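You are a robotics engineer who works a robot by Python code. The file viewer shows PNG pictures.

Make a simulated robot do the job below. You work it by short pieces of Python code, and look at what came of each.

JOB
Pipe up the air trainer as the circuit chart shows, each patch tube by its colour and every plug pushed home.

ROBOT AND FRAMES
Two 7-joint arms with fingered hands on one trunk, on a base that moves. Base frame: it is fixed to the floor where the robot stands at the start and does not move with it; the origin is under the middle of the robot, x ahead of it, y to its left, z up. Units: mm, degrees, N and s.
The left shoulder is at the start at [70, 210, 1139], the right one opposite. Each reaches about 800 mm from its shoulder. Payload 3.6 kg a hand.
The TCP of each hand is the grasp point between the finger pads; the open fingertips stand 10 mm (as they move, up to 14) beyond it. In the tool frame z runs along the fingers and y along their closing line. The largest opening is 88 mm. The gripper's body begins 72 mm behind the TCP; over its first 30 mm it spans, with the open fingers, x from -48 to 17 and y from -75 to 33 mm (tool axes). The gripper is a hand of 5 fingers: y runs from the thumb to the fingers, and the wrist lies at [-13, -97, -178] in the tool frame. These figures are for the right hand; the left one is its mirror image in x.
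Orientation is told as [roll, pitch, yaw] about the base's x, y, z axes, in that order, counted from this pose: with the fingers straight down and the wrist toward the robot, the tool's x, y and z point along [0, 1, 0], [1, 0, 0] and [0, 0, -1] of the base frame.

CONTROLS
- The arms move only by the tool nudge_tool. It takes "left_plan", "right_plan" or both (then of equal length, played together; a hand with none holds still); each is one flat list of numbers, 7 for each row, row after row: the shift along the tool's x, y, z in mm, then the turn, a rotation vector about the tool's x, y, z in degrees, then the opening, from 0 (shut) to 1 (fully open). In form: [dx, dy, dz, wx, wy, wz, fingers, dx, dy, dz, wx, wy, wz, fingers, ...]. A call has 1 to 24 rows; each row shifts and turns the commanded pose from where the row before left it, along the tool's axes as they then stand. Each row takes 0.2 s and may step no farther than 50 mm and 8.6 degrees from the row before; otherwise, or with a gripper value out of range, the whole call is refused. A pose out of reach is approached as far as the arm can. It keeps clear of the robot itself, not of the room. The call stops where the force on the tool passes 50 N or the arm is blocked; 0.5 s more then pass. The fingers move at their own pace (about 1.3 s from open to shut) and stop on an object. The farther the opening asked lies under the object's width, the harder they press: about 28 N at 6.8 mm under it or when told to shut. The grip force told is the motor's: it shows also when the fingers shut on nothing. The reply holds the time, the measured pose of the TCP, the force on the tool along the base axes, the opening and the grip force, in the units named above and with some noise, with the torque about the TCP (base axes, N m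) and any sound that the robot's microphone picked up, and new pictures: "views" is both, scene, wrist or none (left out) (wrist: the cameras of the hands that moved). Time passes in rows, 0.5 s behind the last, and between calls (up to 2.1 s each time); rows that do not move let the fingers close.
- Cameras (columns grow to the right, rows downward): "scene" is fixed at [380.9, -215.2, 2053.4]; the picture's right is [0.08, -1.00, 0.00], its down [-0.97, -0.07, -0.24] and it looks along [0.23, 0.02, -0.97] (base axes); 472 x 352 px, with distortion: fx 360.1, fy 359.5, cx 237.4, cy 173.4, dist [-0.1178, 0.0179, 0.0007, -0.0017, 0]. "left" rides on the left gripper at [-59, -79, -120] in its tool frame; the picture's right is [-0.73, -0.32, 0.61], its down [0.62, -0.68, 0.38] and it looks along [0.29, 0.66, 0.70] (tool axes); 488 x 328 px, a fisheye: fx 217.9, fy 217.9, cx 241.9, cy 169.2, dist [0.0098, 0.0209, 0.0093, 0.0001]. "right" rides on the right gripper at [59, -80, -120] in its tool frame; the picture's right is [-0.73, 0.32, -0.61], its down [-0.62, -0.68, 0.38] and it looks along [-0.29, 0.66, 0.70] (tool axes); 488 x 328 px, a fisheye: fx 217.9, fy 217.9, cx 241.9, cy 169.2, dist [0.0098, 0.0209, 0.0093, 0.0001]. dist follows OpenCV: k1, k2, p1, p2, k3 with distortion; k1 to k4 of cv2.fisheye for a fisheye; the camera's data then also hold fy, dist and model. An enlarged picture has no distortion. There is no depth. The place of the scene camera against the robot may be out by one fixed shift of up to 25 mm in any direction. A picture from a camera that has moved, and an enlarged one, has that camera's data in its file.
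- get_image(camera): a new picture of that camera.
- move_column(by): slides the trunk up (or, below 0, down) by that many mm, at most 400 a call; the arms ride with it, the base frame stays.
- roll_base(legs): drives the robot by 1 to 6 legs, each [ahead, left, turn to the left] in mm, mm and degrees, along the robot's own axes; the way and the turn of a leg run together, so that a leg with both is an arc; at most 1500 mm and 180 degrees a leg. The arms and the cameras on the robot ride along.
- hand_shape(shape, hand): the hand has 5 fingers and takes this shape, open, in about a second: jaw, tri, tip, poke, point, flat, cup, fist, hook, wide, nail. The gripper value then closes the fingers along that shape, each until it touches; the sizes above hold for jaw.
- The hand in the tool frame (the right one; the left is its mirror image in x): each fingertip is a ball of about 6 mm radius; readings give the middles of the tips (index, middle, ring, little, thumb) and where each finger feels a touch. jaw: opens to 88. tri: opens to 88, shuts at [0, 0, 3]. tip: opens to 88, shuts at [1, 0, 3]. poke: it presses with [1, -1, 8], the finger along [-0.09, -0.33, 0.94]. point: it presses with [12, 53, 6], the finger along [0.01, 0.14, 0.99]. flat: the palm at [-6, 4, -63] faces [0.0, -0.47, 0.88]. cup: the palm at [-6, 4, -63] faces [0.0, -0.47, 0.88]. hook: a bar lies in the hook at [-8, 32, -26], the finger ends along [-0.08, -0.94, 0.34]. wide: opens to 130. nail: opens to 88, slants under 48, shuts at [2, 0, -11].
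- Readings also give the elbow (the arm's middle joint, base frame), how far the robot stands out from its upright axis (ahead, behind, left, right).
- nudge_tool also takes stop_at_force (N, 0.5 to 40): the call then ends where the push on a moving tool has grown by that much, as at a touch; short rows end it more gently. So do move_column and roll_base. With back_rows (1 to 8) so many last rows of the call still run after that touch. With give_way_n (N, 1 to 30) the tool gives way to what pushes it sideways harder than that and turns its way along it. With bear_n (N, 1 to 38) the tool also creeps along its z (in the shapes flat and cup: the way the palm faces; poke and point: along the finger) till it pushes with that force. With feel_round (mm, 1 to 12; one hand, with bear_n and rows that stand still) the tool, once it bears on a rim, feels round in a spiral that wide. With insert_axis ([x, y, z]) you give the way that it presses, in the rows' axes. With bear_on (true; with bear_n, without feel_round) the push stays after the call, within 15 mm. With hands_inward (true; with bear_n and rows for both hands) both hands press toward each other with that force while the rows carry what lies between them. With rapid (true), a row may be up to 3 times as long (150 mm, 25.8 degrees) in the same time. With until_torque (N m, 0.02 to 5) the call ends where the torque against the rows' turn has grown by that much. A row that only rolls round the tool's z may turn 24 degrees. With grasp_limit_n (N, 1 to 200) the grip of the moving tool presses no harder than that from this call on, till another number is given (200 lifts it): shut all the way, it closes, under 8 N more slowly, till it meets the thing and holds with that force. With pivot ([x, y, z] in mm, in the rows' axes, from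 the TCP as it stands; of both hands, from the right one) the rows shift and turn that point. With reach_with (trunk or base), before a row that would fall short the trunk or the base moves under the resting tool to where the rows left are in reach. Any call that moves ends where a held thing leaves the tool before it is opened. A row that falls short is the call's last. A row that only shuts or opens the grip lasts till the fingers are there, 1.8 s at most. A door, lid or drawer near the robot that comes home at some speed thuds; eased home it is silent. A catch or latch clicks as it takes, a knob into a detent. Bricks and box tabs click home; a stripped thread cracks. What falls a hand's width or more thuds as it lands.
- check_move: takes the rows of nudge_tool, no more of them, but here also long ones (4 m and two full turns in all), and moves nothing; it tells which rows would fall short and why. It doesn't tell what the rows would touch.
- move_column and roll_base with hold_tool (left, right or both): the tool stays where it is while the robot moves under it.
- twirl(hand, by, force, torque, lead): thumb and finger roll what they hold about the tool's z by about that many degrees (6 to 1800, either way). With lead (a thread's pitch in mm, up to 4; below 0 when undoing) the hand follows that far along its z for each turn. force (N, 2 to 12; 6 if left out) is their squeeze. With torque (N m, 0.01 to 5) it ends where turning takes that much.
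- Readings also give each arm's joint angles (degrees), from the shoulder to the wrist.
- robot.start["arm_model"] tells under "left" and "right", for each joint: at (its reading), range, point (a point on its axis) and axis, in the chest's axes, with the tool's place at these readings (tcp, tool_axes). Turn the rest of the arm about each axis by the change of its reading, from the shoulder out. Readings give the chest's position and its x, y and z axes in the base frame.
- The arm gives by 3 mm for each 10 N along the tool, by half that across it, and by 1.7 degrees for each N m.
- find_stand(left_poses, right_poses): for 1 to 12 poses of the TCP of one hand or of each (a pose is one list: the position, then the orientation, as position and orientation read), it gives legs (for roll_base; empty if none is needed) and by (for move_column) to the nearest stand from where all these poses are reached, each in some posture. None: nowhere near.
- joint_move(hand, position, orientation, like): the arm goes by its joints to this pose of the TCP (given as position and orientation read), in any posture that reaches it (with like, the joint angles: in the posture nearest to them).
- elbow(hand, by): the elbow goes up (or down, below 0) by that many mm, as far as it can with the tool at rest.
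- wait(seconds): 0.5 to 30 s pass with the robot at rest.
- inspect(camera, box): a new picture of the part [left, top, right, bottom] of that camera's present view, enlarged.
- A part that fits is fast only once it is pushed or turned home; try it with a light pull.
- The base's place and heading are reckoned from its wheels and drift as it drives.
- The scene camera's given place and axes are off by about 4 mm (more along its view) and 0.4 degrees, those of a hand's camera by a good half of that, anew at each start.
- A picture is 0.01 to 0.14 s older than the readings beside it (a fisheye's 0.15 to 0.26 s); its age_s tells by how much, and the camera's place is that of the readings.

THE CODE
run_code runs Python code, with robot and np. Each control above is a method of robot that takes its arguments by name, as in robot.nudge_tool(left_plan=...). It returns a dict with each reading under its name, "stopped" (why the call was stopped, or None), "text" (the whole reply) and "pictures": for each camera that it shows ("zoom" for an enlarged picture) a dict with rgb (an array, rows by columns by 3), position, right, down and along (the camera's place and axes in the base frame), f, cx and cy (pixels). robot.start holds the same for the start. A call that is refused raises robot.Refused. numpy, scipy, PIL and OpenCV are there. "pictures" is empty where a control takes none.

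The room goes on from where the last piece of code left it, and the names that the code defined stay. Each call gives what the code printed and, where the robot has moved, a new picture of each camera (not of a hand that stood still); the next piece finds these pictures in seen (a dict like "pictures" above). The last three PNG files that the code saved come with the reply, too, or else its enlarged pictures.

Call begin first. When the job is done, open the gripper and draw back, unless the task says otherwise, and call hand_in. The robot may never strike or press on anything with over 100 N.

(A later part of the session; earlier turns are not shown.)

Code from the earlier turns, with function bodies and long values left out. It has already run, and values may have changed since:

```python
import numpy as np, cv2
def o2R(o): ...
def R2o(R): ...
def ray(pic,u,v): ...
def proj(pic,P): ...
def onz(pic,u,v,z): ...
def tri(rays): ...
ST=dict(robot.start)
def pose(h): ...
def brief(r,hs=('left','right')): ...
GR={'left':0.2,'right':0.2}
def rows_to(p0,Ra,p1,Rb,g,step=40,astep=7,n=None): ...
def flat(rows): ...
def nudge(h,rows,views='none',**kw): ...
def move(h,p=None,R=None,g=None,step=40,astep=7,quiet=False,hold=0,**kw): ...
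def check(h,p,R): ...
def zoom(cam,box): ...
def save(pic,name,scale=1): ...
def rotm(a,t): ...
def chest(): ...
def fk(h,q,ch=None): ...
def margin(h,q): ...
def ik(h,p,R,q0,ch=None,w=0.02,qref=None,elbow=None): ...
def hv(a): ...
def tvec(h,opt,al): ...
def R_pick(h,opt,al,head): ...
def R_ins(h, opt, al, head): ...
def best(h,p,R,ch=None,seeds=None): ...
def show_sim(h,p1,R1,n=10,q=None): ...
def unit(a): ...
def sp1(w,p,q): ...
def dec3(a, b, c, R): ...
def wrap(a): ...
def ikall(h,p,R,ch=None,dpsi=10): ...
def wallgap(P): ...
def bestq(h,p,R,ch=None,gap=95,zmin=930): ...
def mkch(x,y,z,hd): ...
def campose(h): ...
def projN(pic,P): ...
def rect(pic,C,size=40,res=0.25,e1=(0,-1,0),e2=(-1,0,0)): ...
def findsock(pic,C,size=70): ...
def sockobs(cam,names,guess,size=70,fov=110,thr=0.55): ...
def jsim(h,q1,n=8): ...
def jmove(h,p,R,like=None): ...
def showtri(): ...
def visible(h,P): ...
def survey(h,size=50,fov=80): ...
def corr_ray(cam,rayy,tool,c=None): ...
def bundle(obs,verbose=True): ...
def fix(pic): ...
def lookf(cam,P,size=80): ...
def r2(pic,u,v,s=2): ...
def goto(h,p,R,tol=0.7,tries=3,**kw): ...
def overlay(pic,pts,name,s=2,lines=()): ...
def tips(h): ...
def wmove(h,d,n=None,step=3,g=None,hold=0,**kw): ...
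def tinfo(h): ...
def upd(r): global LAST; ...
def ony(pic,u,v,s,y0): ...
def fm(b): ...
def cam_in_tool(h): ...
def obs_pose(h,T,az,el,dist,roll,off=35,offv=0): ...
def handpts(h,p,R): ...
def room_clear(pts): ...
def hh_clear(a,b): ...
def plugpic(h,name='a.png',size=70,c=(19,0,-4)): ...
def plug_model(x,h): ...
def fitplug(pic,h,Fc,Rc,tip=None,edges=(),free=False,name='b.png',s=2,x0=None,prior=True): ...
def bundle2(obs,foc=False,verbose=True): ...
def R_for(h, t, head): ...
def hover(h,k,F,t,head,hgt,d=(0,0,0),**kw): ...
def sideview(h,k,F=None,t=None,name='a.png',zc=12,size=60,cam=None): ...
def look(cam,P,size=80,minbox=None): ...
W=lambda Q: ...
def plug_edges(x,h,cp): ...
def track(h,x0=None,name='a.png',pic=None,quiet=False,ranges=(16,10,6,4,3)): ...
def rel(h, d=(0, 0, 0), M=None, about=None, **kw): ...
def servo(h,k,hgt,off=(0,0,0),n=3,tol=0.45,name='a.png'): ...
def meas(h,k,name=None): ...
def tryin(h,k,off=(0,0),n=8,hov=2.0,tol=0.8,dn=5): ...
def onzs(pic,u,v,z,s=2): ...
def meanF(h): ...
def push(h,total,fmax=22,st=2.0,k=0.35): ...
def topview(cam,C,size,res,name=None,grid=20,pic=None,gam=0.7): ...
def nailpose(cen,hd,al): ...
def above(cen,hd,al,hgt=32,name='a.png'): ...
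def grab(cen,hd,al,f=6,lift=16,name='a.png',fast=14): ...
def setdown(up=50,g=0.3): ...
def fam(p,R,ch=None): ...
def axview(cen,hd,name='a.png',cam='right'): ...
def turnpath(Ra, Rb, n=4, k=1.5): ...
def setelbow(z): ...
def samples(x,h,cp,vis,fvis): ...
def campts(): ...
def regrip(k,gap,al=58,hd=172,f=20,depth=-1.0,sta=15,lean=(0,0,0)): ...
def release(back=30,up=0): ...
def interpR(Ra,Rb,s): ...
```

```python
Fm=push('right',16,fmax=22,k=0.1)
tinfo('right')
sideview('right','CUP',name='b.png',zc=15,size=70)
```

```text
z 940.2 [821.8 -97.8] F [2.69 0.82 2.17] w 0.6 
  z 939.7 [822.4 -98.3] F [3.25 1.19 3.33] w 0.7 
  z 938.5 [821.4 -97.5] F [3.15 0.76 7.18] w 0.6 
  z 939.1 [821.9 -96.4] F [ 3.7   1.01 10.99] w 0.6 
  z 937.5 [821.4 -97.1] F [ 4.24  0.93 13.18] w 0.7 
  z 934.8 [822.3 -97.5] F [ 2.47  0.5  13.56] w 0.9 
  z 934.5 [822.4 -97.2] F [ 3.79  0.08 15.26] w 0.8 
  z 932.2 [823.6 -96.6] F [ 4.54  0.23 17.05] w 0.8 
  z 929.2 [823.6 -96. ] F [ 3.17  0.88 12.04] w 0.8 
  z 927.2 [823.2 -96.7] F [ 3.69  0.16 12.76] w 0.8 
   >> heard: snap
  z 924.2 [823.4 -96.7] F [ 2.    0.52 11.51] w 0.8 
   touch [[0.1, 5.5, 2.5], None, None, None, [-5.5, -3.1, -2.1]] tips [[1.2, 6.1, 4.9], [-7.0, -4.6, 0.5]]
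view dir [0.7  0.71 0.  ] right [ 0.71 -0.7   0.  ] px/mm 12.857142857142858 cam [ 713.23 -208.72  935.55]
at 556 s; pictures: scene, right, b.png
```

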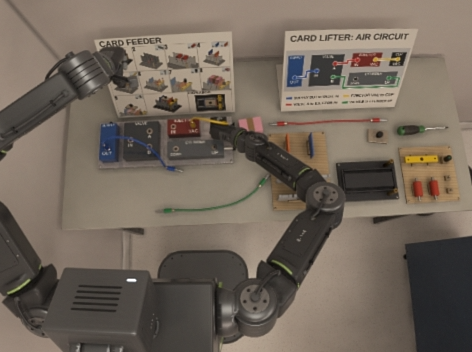

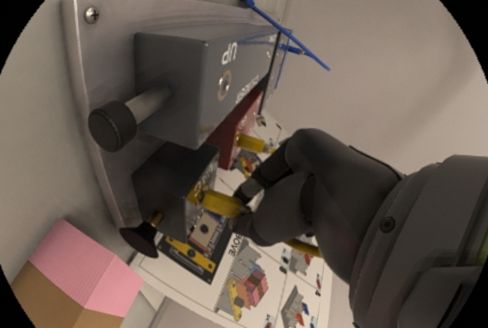

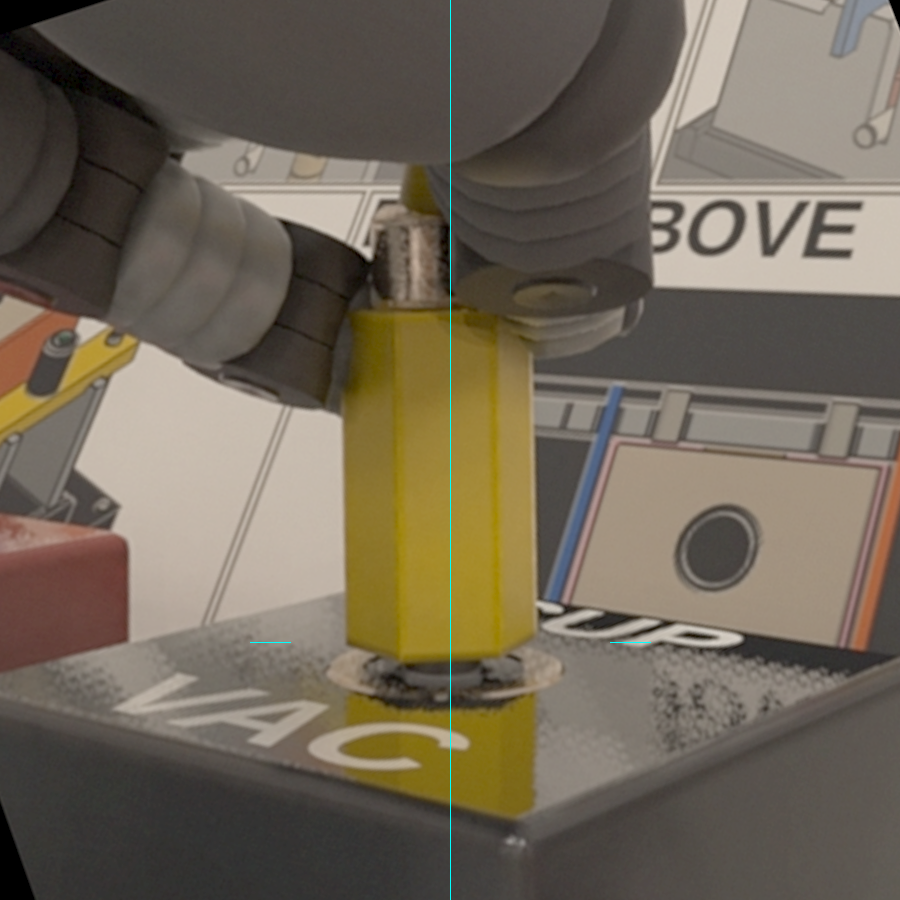

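```python
Fm=push('right',6,fmax=19,k=0.1)
tinfo('right')
sideview('right','CUP',name='b.png',zc=15,size=70)
```

```text
z 921.8 [824.2 -96.8] F [ 2.8   0.11 12.07] w 0.8 
  z 922.4 [825.2 -97.8] F [ 3.15  0.63 14.38] w 0.8 
  z 919.7 [823.8 -96.2] F [ 2.61  0.49 16.7 ] w 0.7 
  z 919.2 [825.1 -96.8] F [ 4.8   1.34 17.5 ] w 0.7 
  z 918.0 [825.7 -97.5] F [ 5.79  0.73 18.7 ] w 1.2 
   touch [[0.9, 4.4, 1.8], None, None, None, [-7.0, -5.7, -6.5]] tips [[0.9, 4.8, 2.1], [-9.8, -4.4, 0.4]]
view dir [0.7  0.72 0.  ] right [ 0.72 -0.7   0.  ] px/mm 12.857142857142858 cam [ 714.23 -208.12  929.14]
at 561 s; pictures: scene, right, b.png
```

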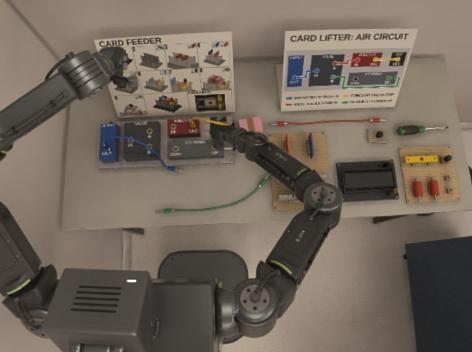

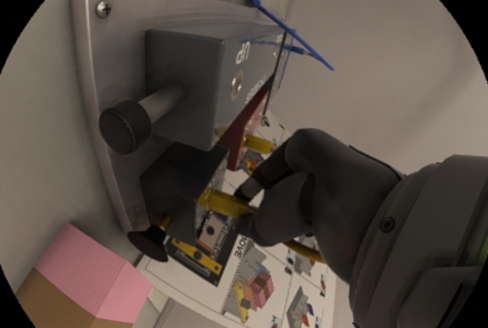

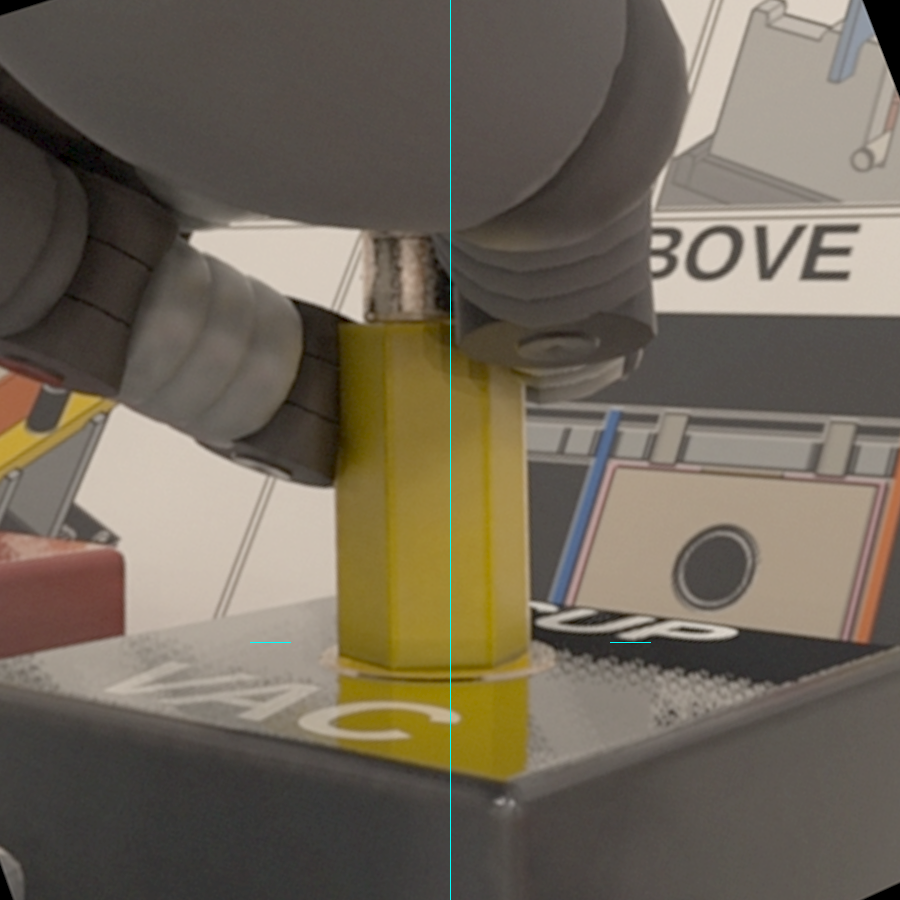

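```python
release(45,10)
sideview('right','CUP',name='a.png',zc=15,size=70)
r=wmove('right',70*hv(195)+[0,0,20],step=12)
topview('scene',[720,-60,900],(800,520),0.8,'b.png',50)
topview('left',[740,0,880],(520,400),0.5,'c.png',20)
```

```text
right p [815.7, -99.9, 919.4] o [-58.3, 0.1, 105.0] F [0.1, 0.9, -0.6] w 28.7 gf 0.0 q [62.0, 43.2, -96.5, 82.1, 8.0, 6.0, -8.9]
right p [781.6, -109.0, 929.3] o [-58.3, 0.1, 105.0] F [-0.2, 0.1, 0.2] w 28.6 gf 0.1 q [59.5, 49.4, -94.1, 92.8, 7.0, 1.2, -10.2]
view dir [0.78 0.63 0.  ] right [ 0.63 -0.78  0.  ] px/mm 12.857142857142858 cam [ 670.93 -220.51  943.06]
right p [714.6, -127.5, 949.3] o [-58.2, 0.1, 105.0] F [0.1, 0.2, 0.1] w 28.6 gf 0.1 q [51.8, 60.4, -88.0, 110.5, 3.9, -5.6, -11.8]
at 570 s; pictures: scene, right, a.png, b.png, c.png
```

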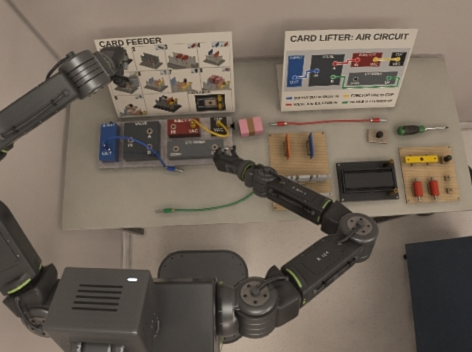

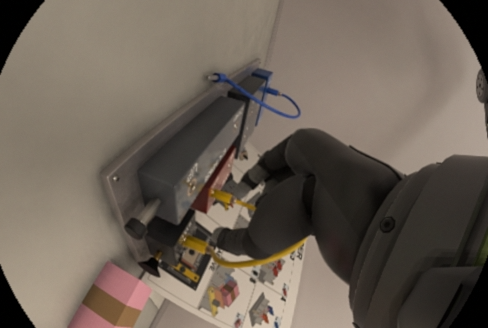

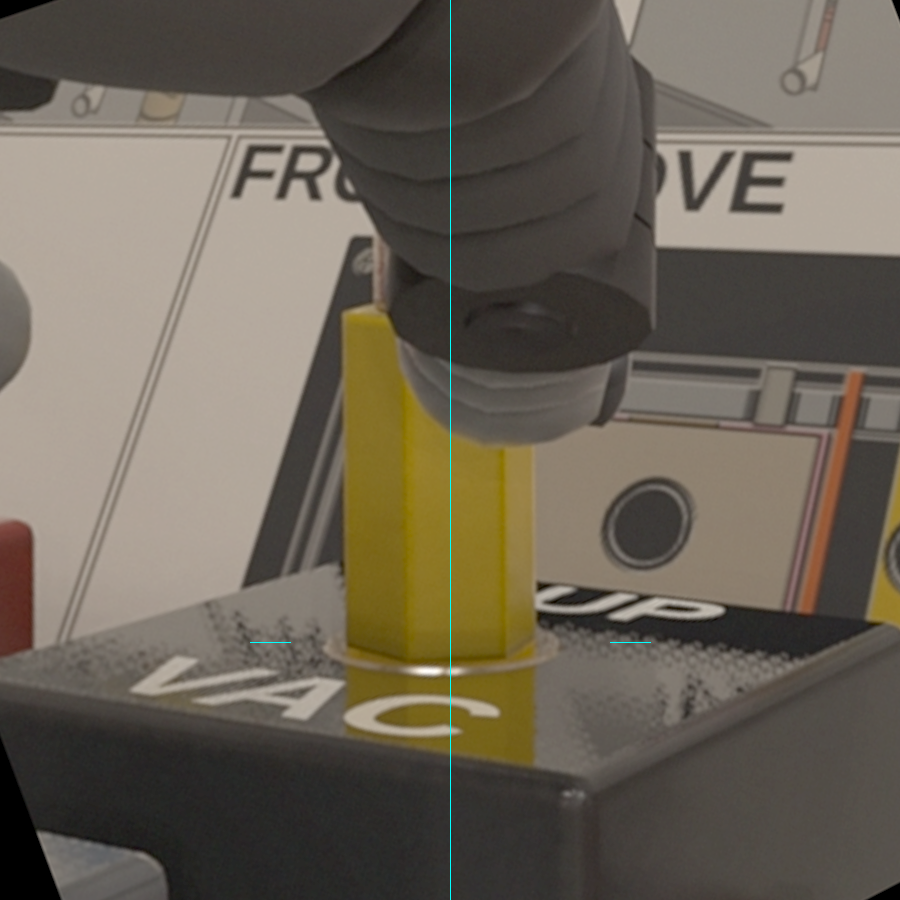

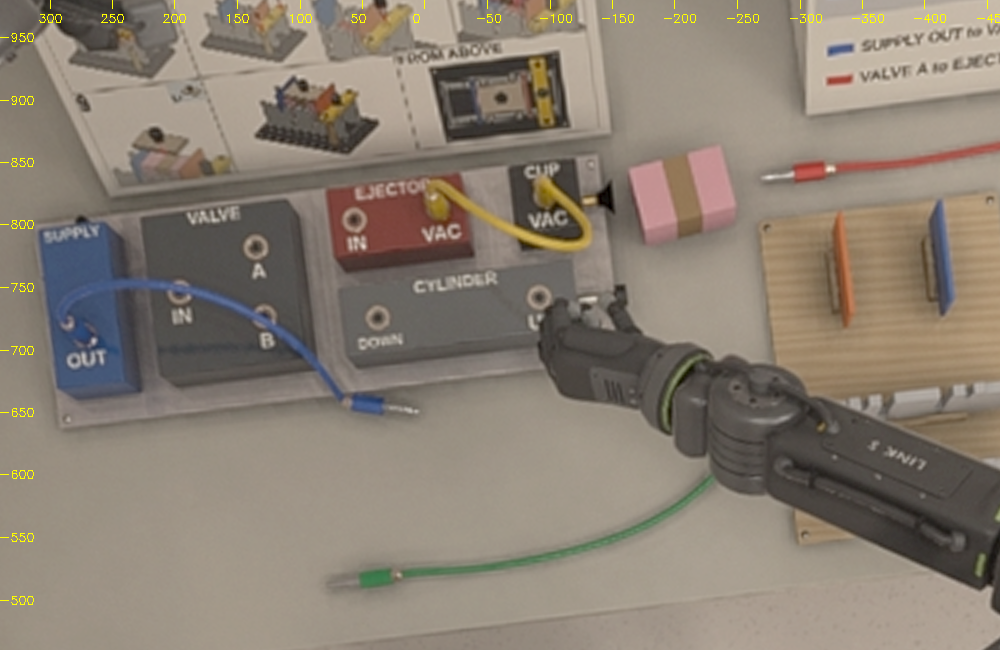

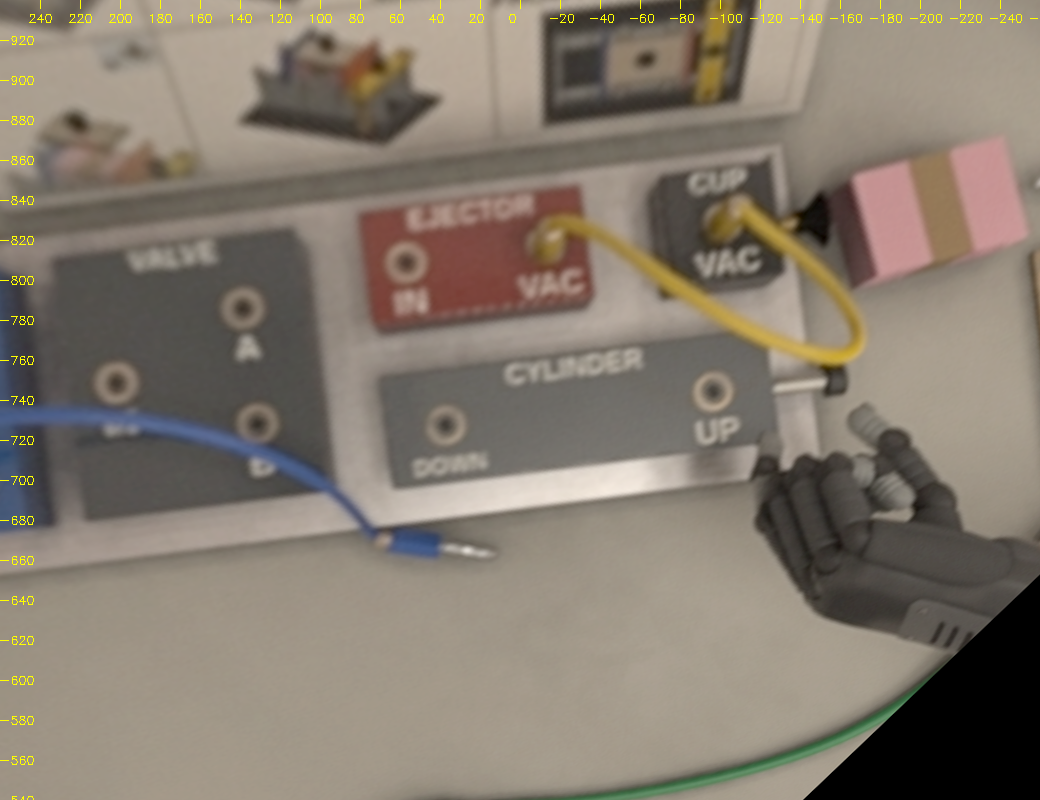

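```python
r=wmove('right',[-50,20,30],step=15)
r=upd(robot.hand_shape(shape='poke',hand='right'));brief(r,('right',));print(ST['right_fingertips'])
PK=np.array([1,-1,8.])
Rp=rotm([0,1,0],np.radians(-28))@o2R([0,0,35])
print(R2o(Rp),Rp@np.array([-0.09,-0.33,0.94]))
tgt=np.array([672,24,915.])
fam(tgt-Rp@PK,Rp)
check('right',tgt-Rp@PK,Rp)
```

```text
right p [663.7, -107.7, 980.4] o [-58.3, 0.1, 105.0] F [0.7, 0.0, -0.3] w 28.6 gf 0.1 q [48.4, 63.7, -85.3, 124.4, 2.0, -16.1, -11.2]
right p [663.8, -107.8, 980.2] o [-58.3, 0.1, 105.0] F [-0.2, -1.2, 0.9] w 0.0 gf 0.1 q [48.4, 63.8, -85.3, 124.3, 2.1, -16.0, -11.2]
[[2.7, -0.2, 3.1], [-8.3, -3.0, -36.0], [-21.1, -6.4, -44.8], [-32.7, -7.5, -46.8], [11.5, 1.7, -31.3]]
[-16.96 -22.62  38.42] [ 0.25 -0.26 -0.93]
    26 [  2.   3. -37. 109. -20. -51.   8.] [ 316. -239.  980.]
    0 [   2.    3.  -37.  109.  160.   51. -172.] [ 316. -239.  980.]
    19 [ -3.  -3. -31. 109. -19. -48.  -2.] [ 291. -209.  980.]
    26 [  7.   9. -44. 109. -21. -54.  18.] [ 344. -267.  985.]
    4 [   7.    9.  -44.  109.  159.   54. -162.] [ 344. -267.  985.]
    12 [ -7. -10. -26. 109. -17. -46. -13.] [ 269. -176.  986.]
    1 [ -7. -10. -26. 109. 163.  46. 167.] [ 269. -176.  986.]
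    23 [ 13.  15. -51. 109. -20. -57.  27.] [ 375. -290.  996.]
    4 [  13.   15.  -51.  109.  159.   57. -153.] [ 375. -290.  996.]
    5 [-10. -18. -20. 109. -15. -43. -24.] [ 252. -143.  997.]
    21 [ 20.  19. -59. 109. -20. -60.  37.] [ 406. -308. 1011.]
    3 [  20.   19.  -59.  109.  160.   60. -143.] [ 406. -308. 1011.]
    18 [ 27.  23. -68. 109. -19. -63.  46.] [ 437. -322. 1031.]
    2 [  27.   23.  -68.  109.  161.   63. -134.] [ 437. -322. 1031.]
    15 [ 36.  25. -77. 109. -17. -65.  54.] [ 468. -330. 1055.]
    0 [  36.   25.  -77.  109.  163.   65. -126.] [ 468. -330. 1055.]
    13 [ 44.  26. -87. 109. -15. -67.  63.] [ 497. -331. 1082.]
    11 [ 53.  26. -97. 109. -13. -69.  72.] [ 523. -327. 1111.]
    9 [  62.   24. -107.  109.  -10.  -71.   81.] [ 546. -318. 1142.]
    8 [  70.   21. -116.  109.   -7.  -72.   89.] [ 565. -302. 1173.]
    7 [  77.   17. -125.  109.   -4.  -73.   98.] [ 579. -282. 1204.]
    7 [  84.   12. -132.  109.   -1.  -74.  107.] [ 587. -257. 1233.]
    7 [  89.    7. -139.  109.    2.  -74.  115.] [ 591. -229. 1261.]
    1 [  94.    0. -146.  109.    5.  -73.  124.] [ 589. -197. 1285.]
every row is in reach
right fingertips at the last pose, as now bent (base frame): [[670.0, 25.0, 919.0], [655.0, 15.0, 954.0], [655.0, 3.0, 965.0], [659.0, -8.0, 971.0], [649.0, 33.0, 947.0]]
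at 573 s; pictures: scene, right
```

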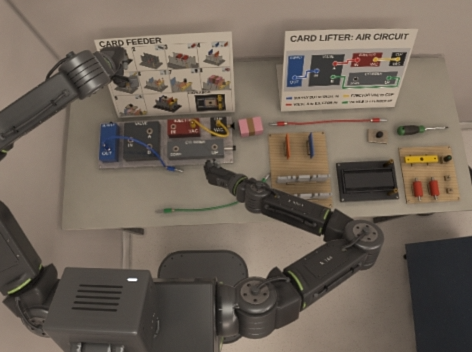

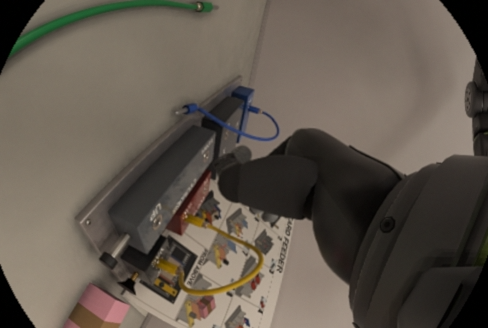

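```python
GR['right']=1.0
r=goto('right',tgt-Rp@PK,Rp,tries=2,tol=1.5,step=15,astep=6)
print(ST['right_fingertips'])
topview('right',[670,40,857],(140,100),0.14,'a.png',10)
topview('left',[670,40,857],(200,160),0.2,'b.png',10)
```

```text
right p [667.6, 23.4, 922.4] o [-16.8, -22.8, 38.3] F [0.2, -0.1, -0.5] w 0.0 gf 0.1 q [15.6, 17.4, -54.9, 110.3, -20.6, -58.6, 32.1]
   err [-1.87 -0.35 -0.32] elbow [386.6, -300.1, 1000.9] gap 752
[[2.2, 1.1, 3.2], [-7.7, -2.9, -38.8], [-21.6, -6.3, -45.9], [-31.9, -7.0, -52.6], [4.7, -3.1, -34.2]]
at 578 s; pictures: scene, right, a.png, b.png
```

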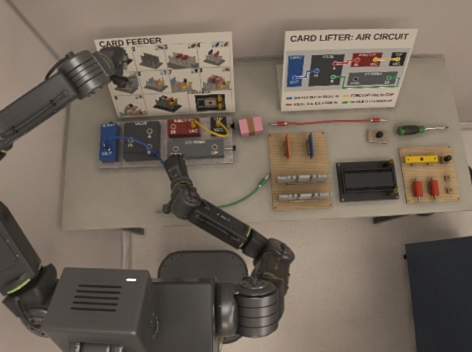

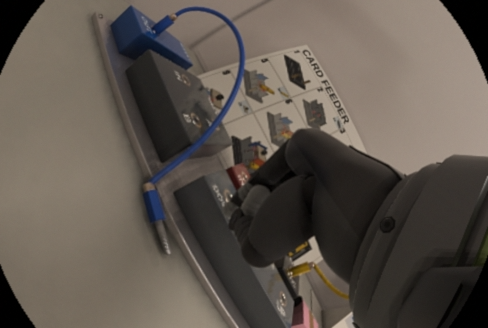

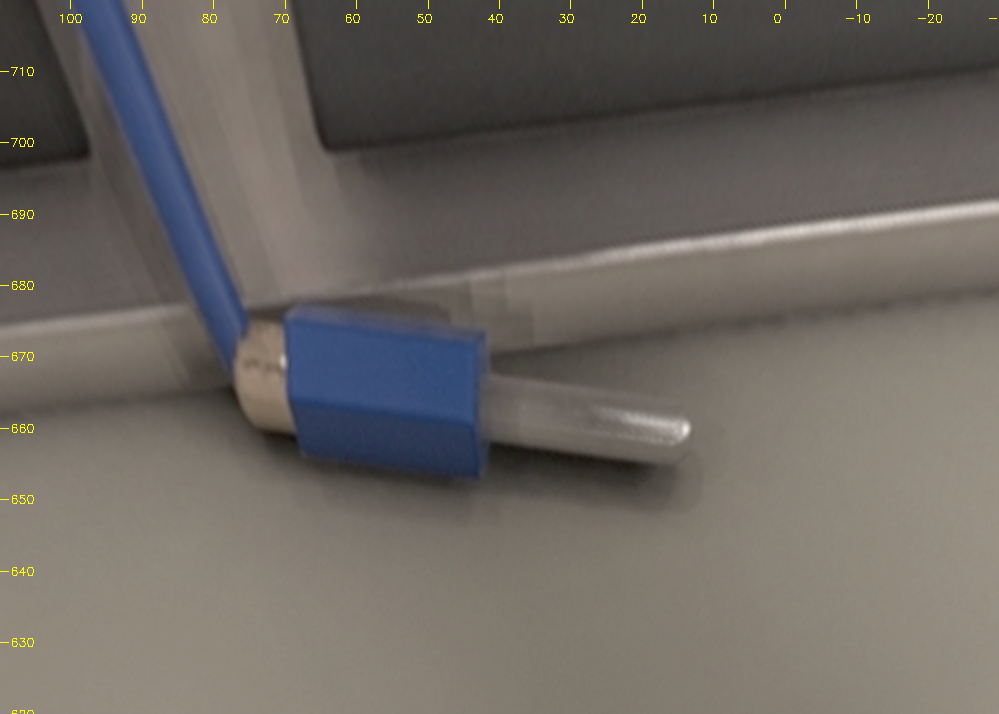

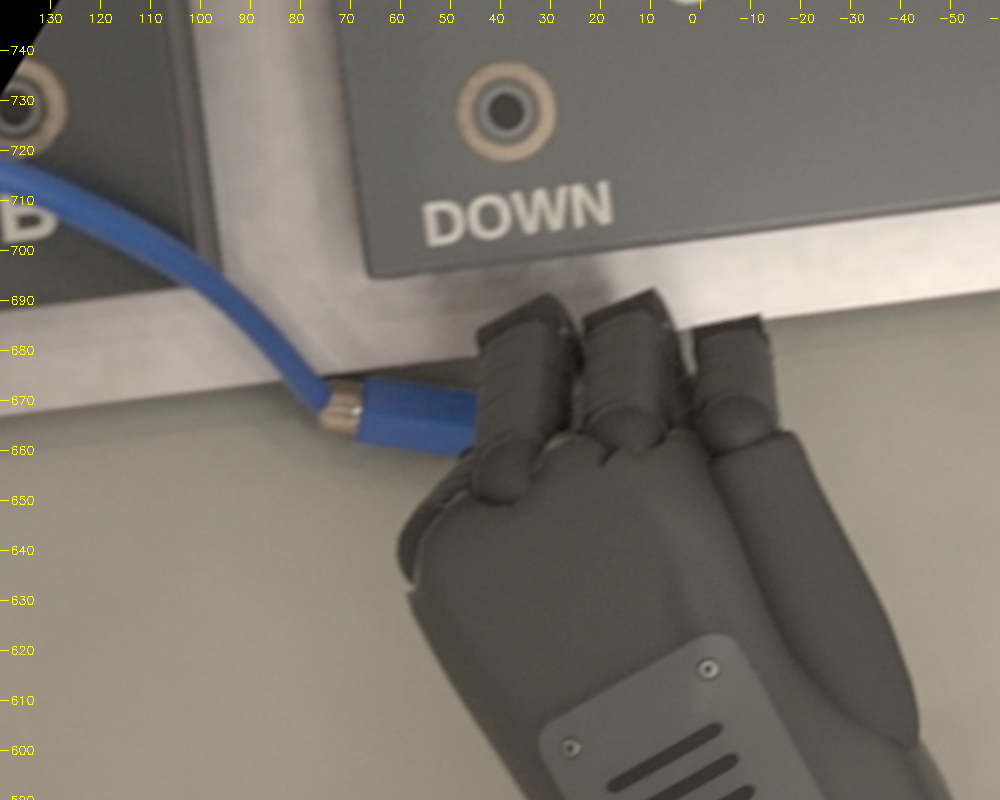

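```python
PB=np.array([2.4,0.5,3.2])
goto('right',np.array([672,21,875.])-Rp@PB,Rp,tries=3,tol=1.0,step=10)
r=wmove('right',[0,0,-17],step=1.7,stop_at_force=2.5);tinfo('right')
p,R=pose('right');b=p+R@PB;print('ball',b)
if b[2]<861:
    if r['stopped']: wmove('right',[0,0,1.0])
    c=np.array([668,76,b[2]]);rows=[];prev=b
    for a in np.arange(266,228,-6):
        q=c+51*hv(a);rows.append(list(R.T@(q-prev))+[0,0,0,1.0]);prev=q
    r=nudge('right',rows,stop_at_force=4);brief(r,('right',));tinfo('right')
    p,R=pose('right');print('ball',p+R@PB)
topview('right',[650,50,857],(160,120),0.16,'a.png',10)
```

```text
right p [669.6, 17.9, 879.0] o [-17.0, -22.8, 38.3] F [-0.2, 0.1, 0.5] w 0.0 gf 0.0 q [12.9, 17.3, -54.6, 103.4, -25.0, -50.9, 35.8]
   err [-1.75 -0.85  0.72] elbow [373.0, -301.5, 999.4] gap 752
right p [667.8, 17.7, 862.4] o [-17.0, -22.8, 38.3] F [0.5, -0.8, 0.2] w 0.0 gf 0.0 q [11.9, 16.7, -54.4, 100.5, -27.1, -48.2, 37.4]
   touch None tips [[2.2, 1.1, 3.2], [4.7, -3.1, -34.2]]
ball [668.46  19.96 859.13]
right p [637.0, 34.1, 862.1] o [-16.9, -22.7, 38.3] F [0.0, 0.7, -0.8] w 0.0 gf 0.0 q [8.0, 14.5, -55.9, 102.9, -32.2, -50.8, 37.9]
   touch None tips [[2.2, 1.1, 3.2], [4.7, -3.1, -34.2]]
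ball [637.65  36.36 858.82]
at 585 s; pictures: scene, right, a.png
```

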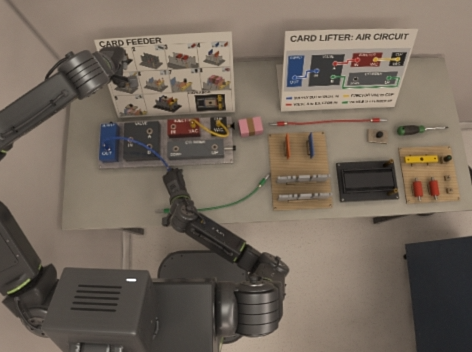

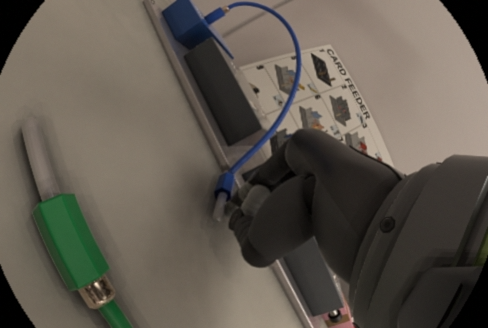

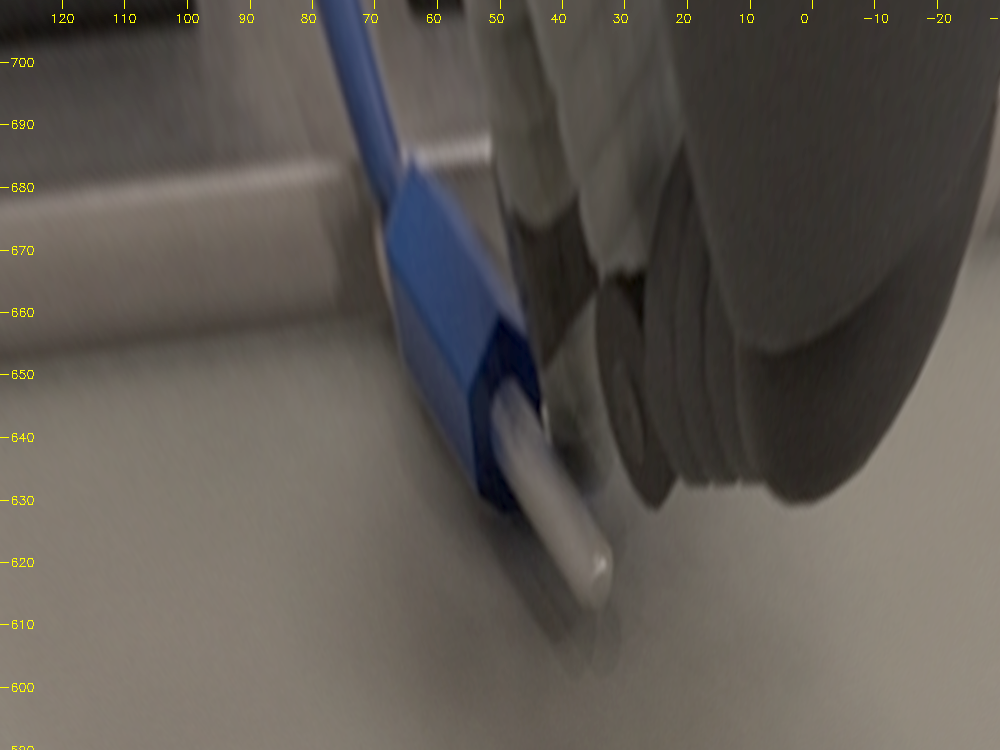

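```python
r=wmove('right',[2,-4,0],n=1);r=wmove('right',[-10,-15,80],step=15)
topview('left',[650,50,857],(200,160),0.2,'b.png',10)
topview('right',[650,50,857],(160,120),0.16,'a.png',10)
for hd,al in((210,88),(210,80),(200,84),(185,84)):
    p,R=nailpose([630,42,857],hd,al);print(hd,al);s=ikall('right',p,R,None);s.sort(key=lambda a:-a[0])
    for a in s[:3]: print('   ',int(a[0]),a[1].round(0),a[2].round(0))
```

```text
right p [638.8, 31.6, 861.8] o [-16.8, -22.8, 38.3] F [-0.4, 0.2, 0.1] w 0.0 gf 0.0 q [8.1, 14.9, -55.7, 103.0, -31.8, -50.5, 37.9]
right p [627.6, 14.9, 941.3] o [-16.8, -22.8, 38.4] F [0.6, 0.3, 0.2] w 0.0 gf 0.1 q [10.0, 18.5, -54.9, 119.9, -23.4, -63.9, 29.6]
210 88
    34 [  71.   11. -113.   66.  127.  -46.  -81.] [ 572. -246. 1179.]
    34 [  71.   11. -113.   66.  -53.   46.   99.] [ 572. -246. 1179.]
    30 [  66.   13. -103.   66.  116.  -50.  -77.] [ 563. -254. 1158.]
210 80
    26 [  74.    5. -120.   56.  -39.   53.   95.] [ 573. -213. 1187.]
    24 [  70.    7. -111.   56.  130.  -56.  -81.] [ 568. -222. 1170.]
    24 [  70.    7. -111.   56.  -50.   56.   99.] [ 568. -222. 1170.]
200 84
    34 [  71.   13. -113.   68.  126.  -42.  -70.] [ 571. -253. 1178.]
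    34 [  71.   13. -113.   68.  -54.   42.  110.] [ 571. -253. 1178.]
    33 [  66.   14. -103.   68.  115.  -47.  -66.] [ 562. -261. 1157.]
185 84
    41 [  66.   19. -105.   76.  105.  -36.  -45.] [ 560. -285. 1159.]
    38 [ 60.  20. -94.  76.  96. -42. -43.] [ 546. -291. 1135.]
    36 [  66.   19. -105.   76.  -75.   36.  135.] [ 560. -285. 1159.]
at 587 s; pictures: scene, right, b.png, a.png
```

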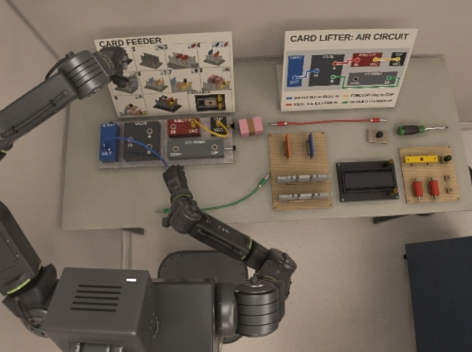

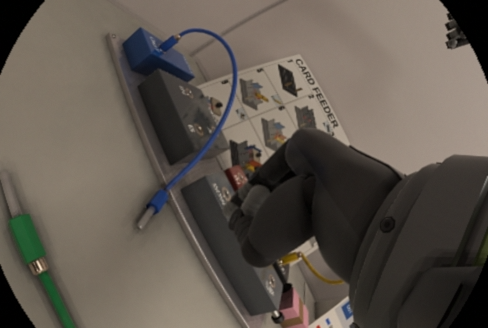

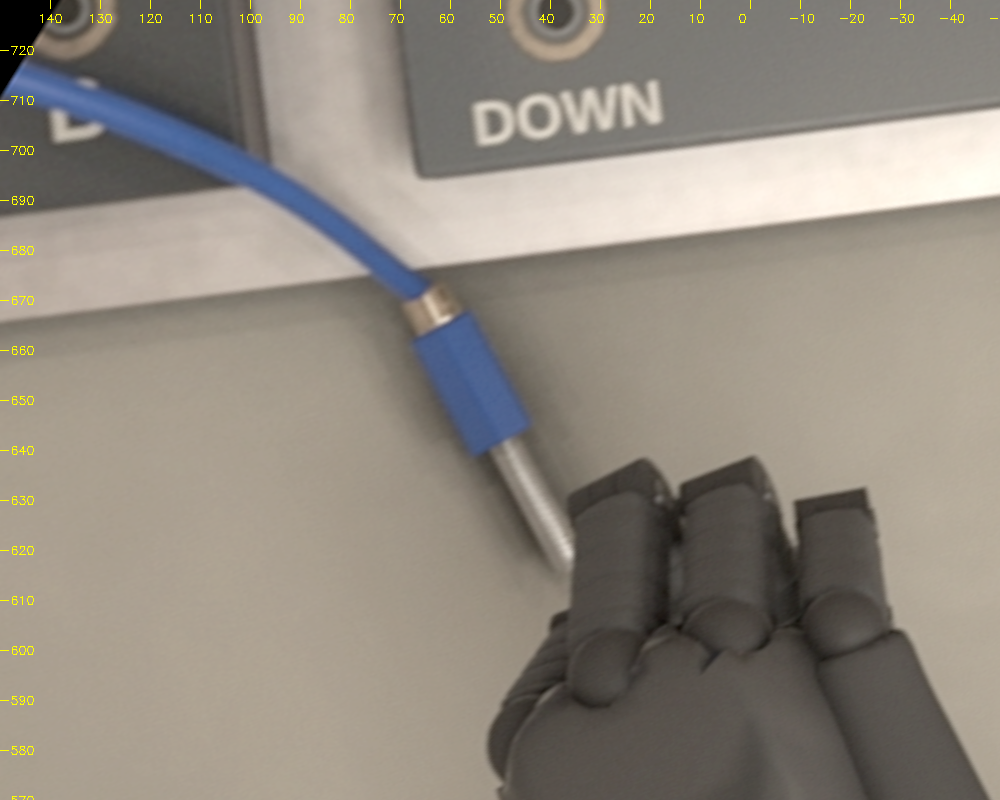

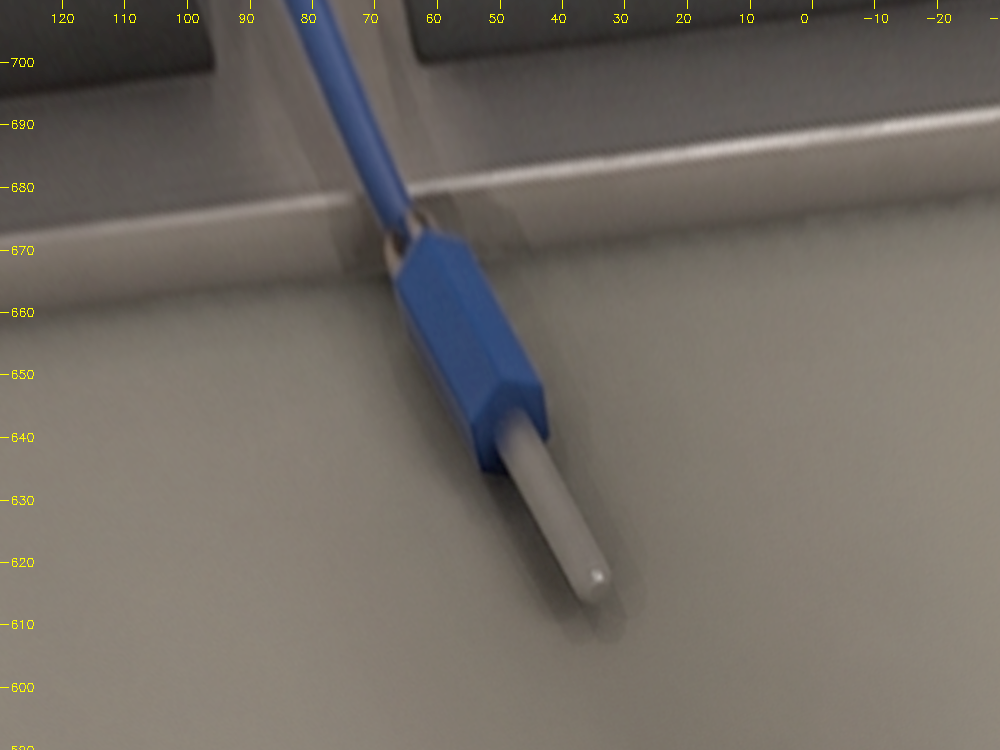

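```python
r=upd(robot.hand_shape(shape='nail',hand='right'));GR['right']=0.25
cb=np.array([641.5,48.5,857])+16*hv(208)
p1,R1=nailpose(cb,208,88)
p,R=pose('right')
Rm=interpR(R,R1,0.5)
r=move('right',[625,15,935],Rm,step=15,astep=6)
setelbow(1130)
r=move('right',[622,30,925],R1,step=15,astep=6)
setelbow(1185)
z=above(cb,208,88,name='a.png')
topview('left',[650,50,857],(240,200),0.24,'b.png',10)
```

```text
right p [625.5, 15.2, 935.7] o [-11.8, -8.2, 78.0] F [-0.1, 0.9, 0.2] w 21.4 gf 0.0 q [36.9, 33.3, -64.9, 114.1, 39.6, -52.3, -5.7]
   err [0.5 0.2 0.7] ang 0.5
   elbow [509.3, -382.9, 1130.6] [52.8, 37.0, -83.5, 114.3, 38.0, -43.6, 9.4]
right p [621.5, 30.5, 923.7] o [2.4, -0.1, 118.3] F [0.4, -0.2, -0.2] w 21.8 gf 0.0 q [66.5, 22.3, -90.3, 85.0, 102.2, -58.4, -59.4]
   err [-0.5  0.5 -1.3] ang 0.51
   elbow [570.8, -299.0, 1183.9] [71.0, 22.1, -96.7, 85.2, 107.2, -54.2, -60.5]
right p [629.8, 39.7, 880.7] o [2.0, 0.2, 117.6] F [0.4, 0.1, -0.9] w 21.8 gf 0.1 q [67.1, 17.9, -98.1, 76.4, 107.6, -51.8, -66.1]
   err [ 0.02 -3.14  0.51] elbow [564.6, -280.2, 1164.6] gap 751
at 597 s; pictures: scene, right, a.png, b.png
```

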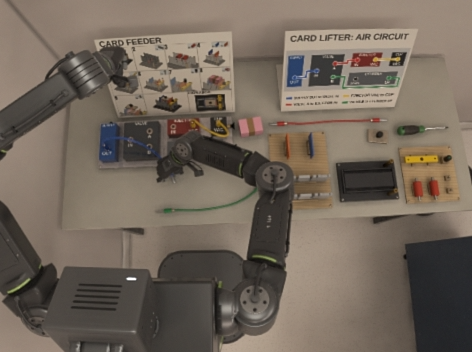

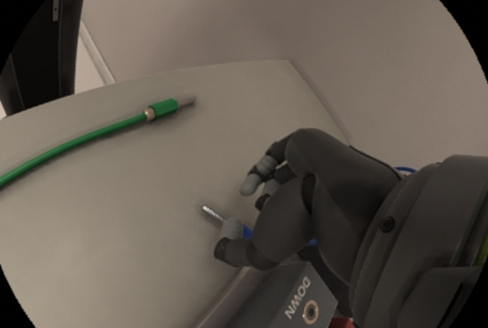

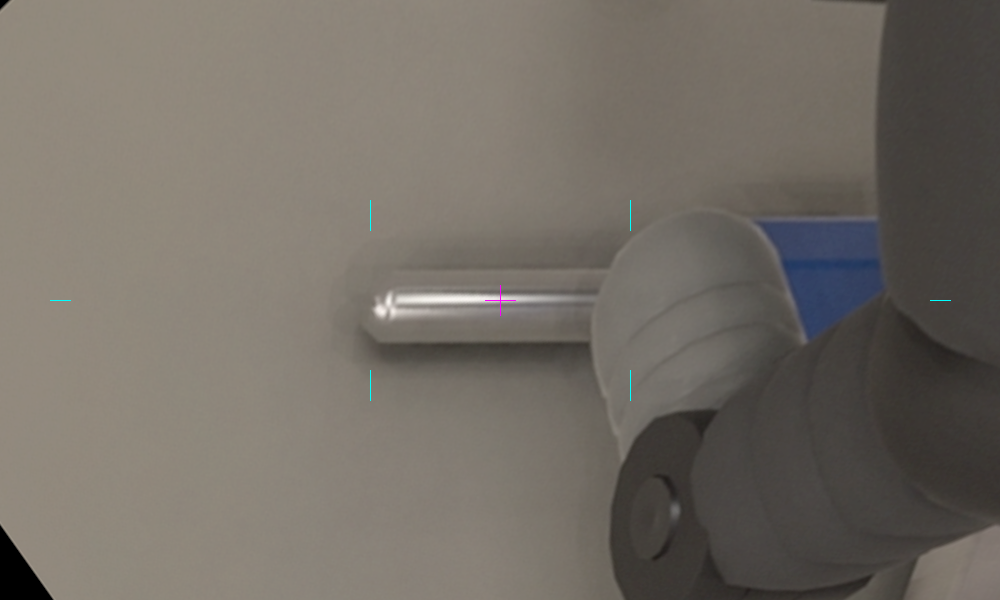

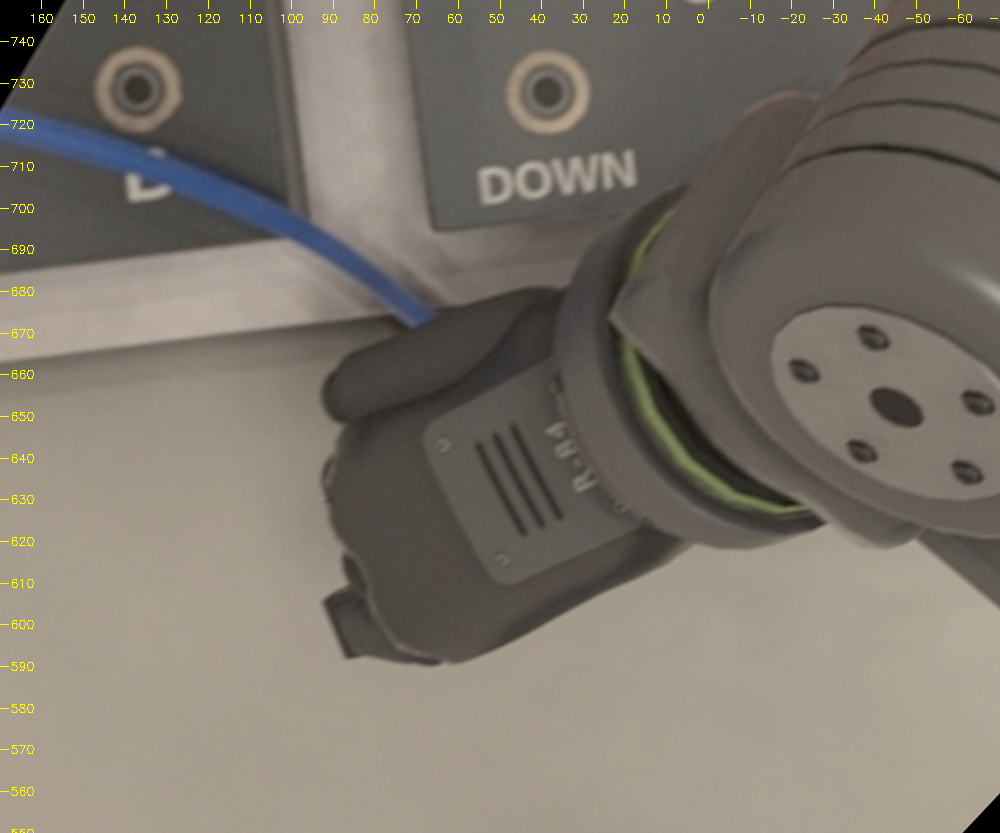

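```python
ok=grab(cb-0.5*hv(118),208,88,f=6,lift=3,name='b.png')
if ok and ST['right_grip_width']>0.5:
    r=wmove('right',35*hv(185),step=5,hold=1);tinfo('right')
    setdown(32,g=0.25)
    GR['right']=0.3
    cb2=cb-29*hv(208)+35*hv(185)
    z=above(cb2,208,82,name='a.png');print(cb2)
    topview('left',[650,50,857],(240,200),0.24,'c.png',10)
```

```text
right p [628.4, 39.6, 862.2] o [1.9, -0.2, 118.2] F [0.8, -0.6, 1.5] w 21.8 gf 0.1 q [64.5, 16.9, -97.4, 73.3, 107.7, -51.7, -69.5]
   err [-1.62 -2.79  0.01] elbow [561.9, -275.6, 1151.6] gap 746
right p [629.7, 42.1, 844.9] o [1.9, -0.1, 118.2] F [-0.1, 0.4, 0.5] w 22.1 gf 0.1 q [62.4, 15.1, -96.8, 69.3, 107.5, -51.8, -72.1]
STOPPED stopped in row 15 (right hand): the force on the tool changed by as much as was asked; the commanded pose now lies on the row's line, as far along as the tool got
   touch [None, None, None, None, [-1.7, -13.1, -4.3]] tips [[2.9, 17.7, -11.4], [1.9, -18.4, -11.1]]
   vs plan [-0.32 -0.29 -3.29]
right p [630.0, 42.3, 844.4] o [1.9, -0.2, 118.2] F [0.2, 1.0, 3.1] w 2.5 gf 6.0 q [62.3, 15.0, -96.7, 69.0, 107.6, -51.9, -72.3]
   touch [[3.5, 3.1, -8.3], None, None, None, [2.4, -4.8, -11.5]] tips [[4.0, 5.4, -10.8], [2.3, -9.1, -12.0]]
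right p [629.4, 42.3, 846.6] o [1.9, -0.2, 118.2] F [0.4, 0.4, 1.2] w 2.2 gf 6.2 q [62.4, 15.3, -96.7, 69.7, 107.4, -51.9, -71.8]
   touch [[2.6, 1.5, -10.8], None, None, None, [1.7, -4.6, -12.2]] tips [[4.0, 5.4, -10.8], [2.3, -9.1, -12.0]]
right p [594.9, 39.9, 845.9] o [1.9, -0.1, 118.2] F [-1.0, -0.4, -0.3] w 2.2 gf 6.1 q [62.1, 18.6, -99.0, 79.3, 102.5, -47.8, -64.5]
   touch [[2.2, 1.4, -10.7], None, None, None, [2.1, -4.8, -11.8]] tips [[4.0, 5.4, -10.8], [2.3, -9.1, -12.0]]
right p [596.7, 39.9, 845.9] o [1.9, -0.2, 118.2] F [-0.5, 0.4, -0.1] w 2.2 gf 6.1 q [62.0, 18.6, -98.9, 79.2, 102.6, -47.9, -64.7]
STOPPED stopped in row 3 (right hand): the force on the tool changed by as much as was asked; the commanded pose now lies on the row's line, as far along as the tool got
right p [596.7, 39.9, 846.1] o [1.9, -0.2, 118.2] F [0.7, -0.5, 0.6] w 22.4 gf 0.1 q [62.0, 18.6, -98.8, 79.2, 102.6, -47.9, -64.7]
right p [595.5, 40.1, 876.9] o [1.8, -0.1, 118.2] F [0.4, -0.2, -0.3] w 22.4 gf 0.0 q [65.1, 20.7, -98.0, 84.7, 101.7, -49.4, -60.1]
right p [619.5, 52.6, 880.0] o [8.2, 0.1, 117.7] F [-0.3, 0.6, 0.7] w 25.8 gf 0.0 q [65.0, 13.5, -94.9, 70.4, 108.6, -58.6, -64.8]
   err [-0.19 -0.36  0.07] elbow [562.2, -258.8, 1152.9] gap 730
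[618.11  51.55 857.  ]
at 612 s; pictures: scene, right, b.png, a.png, c.png
```

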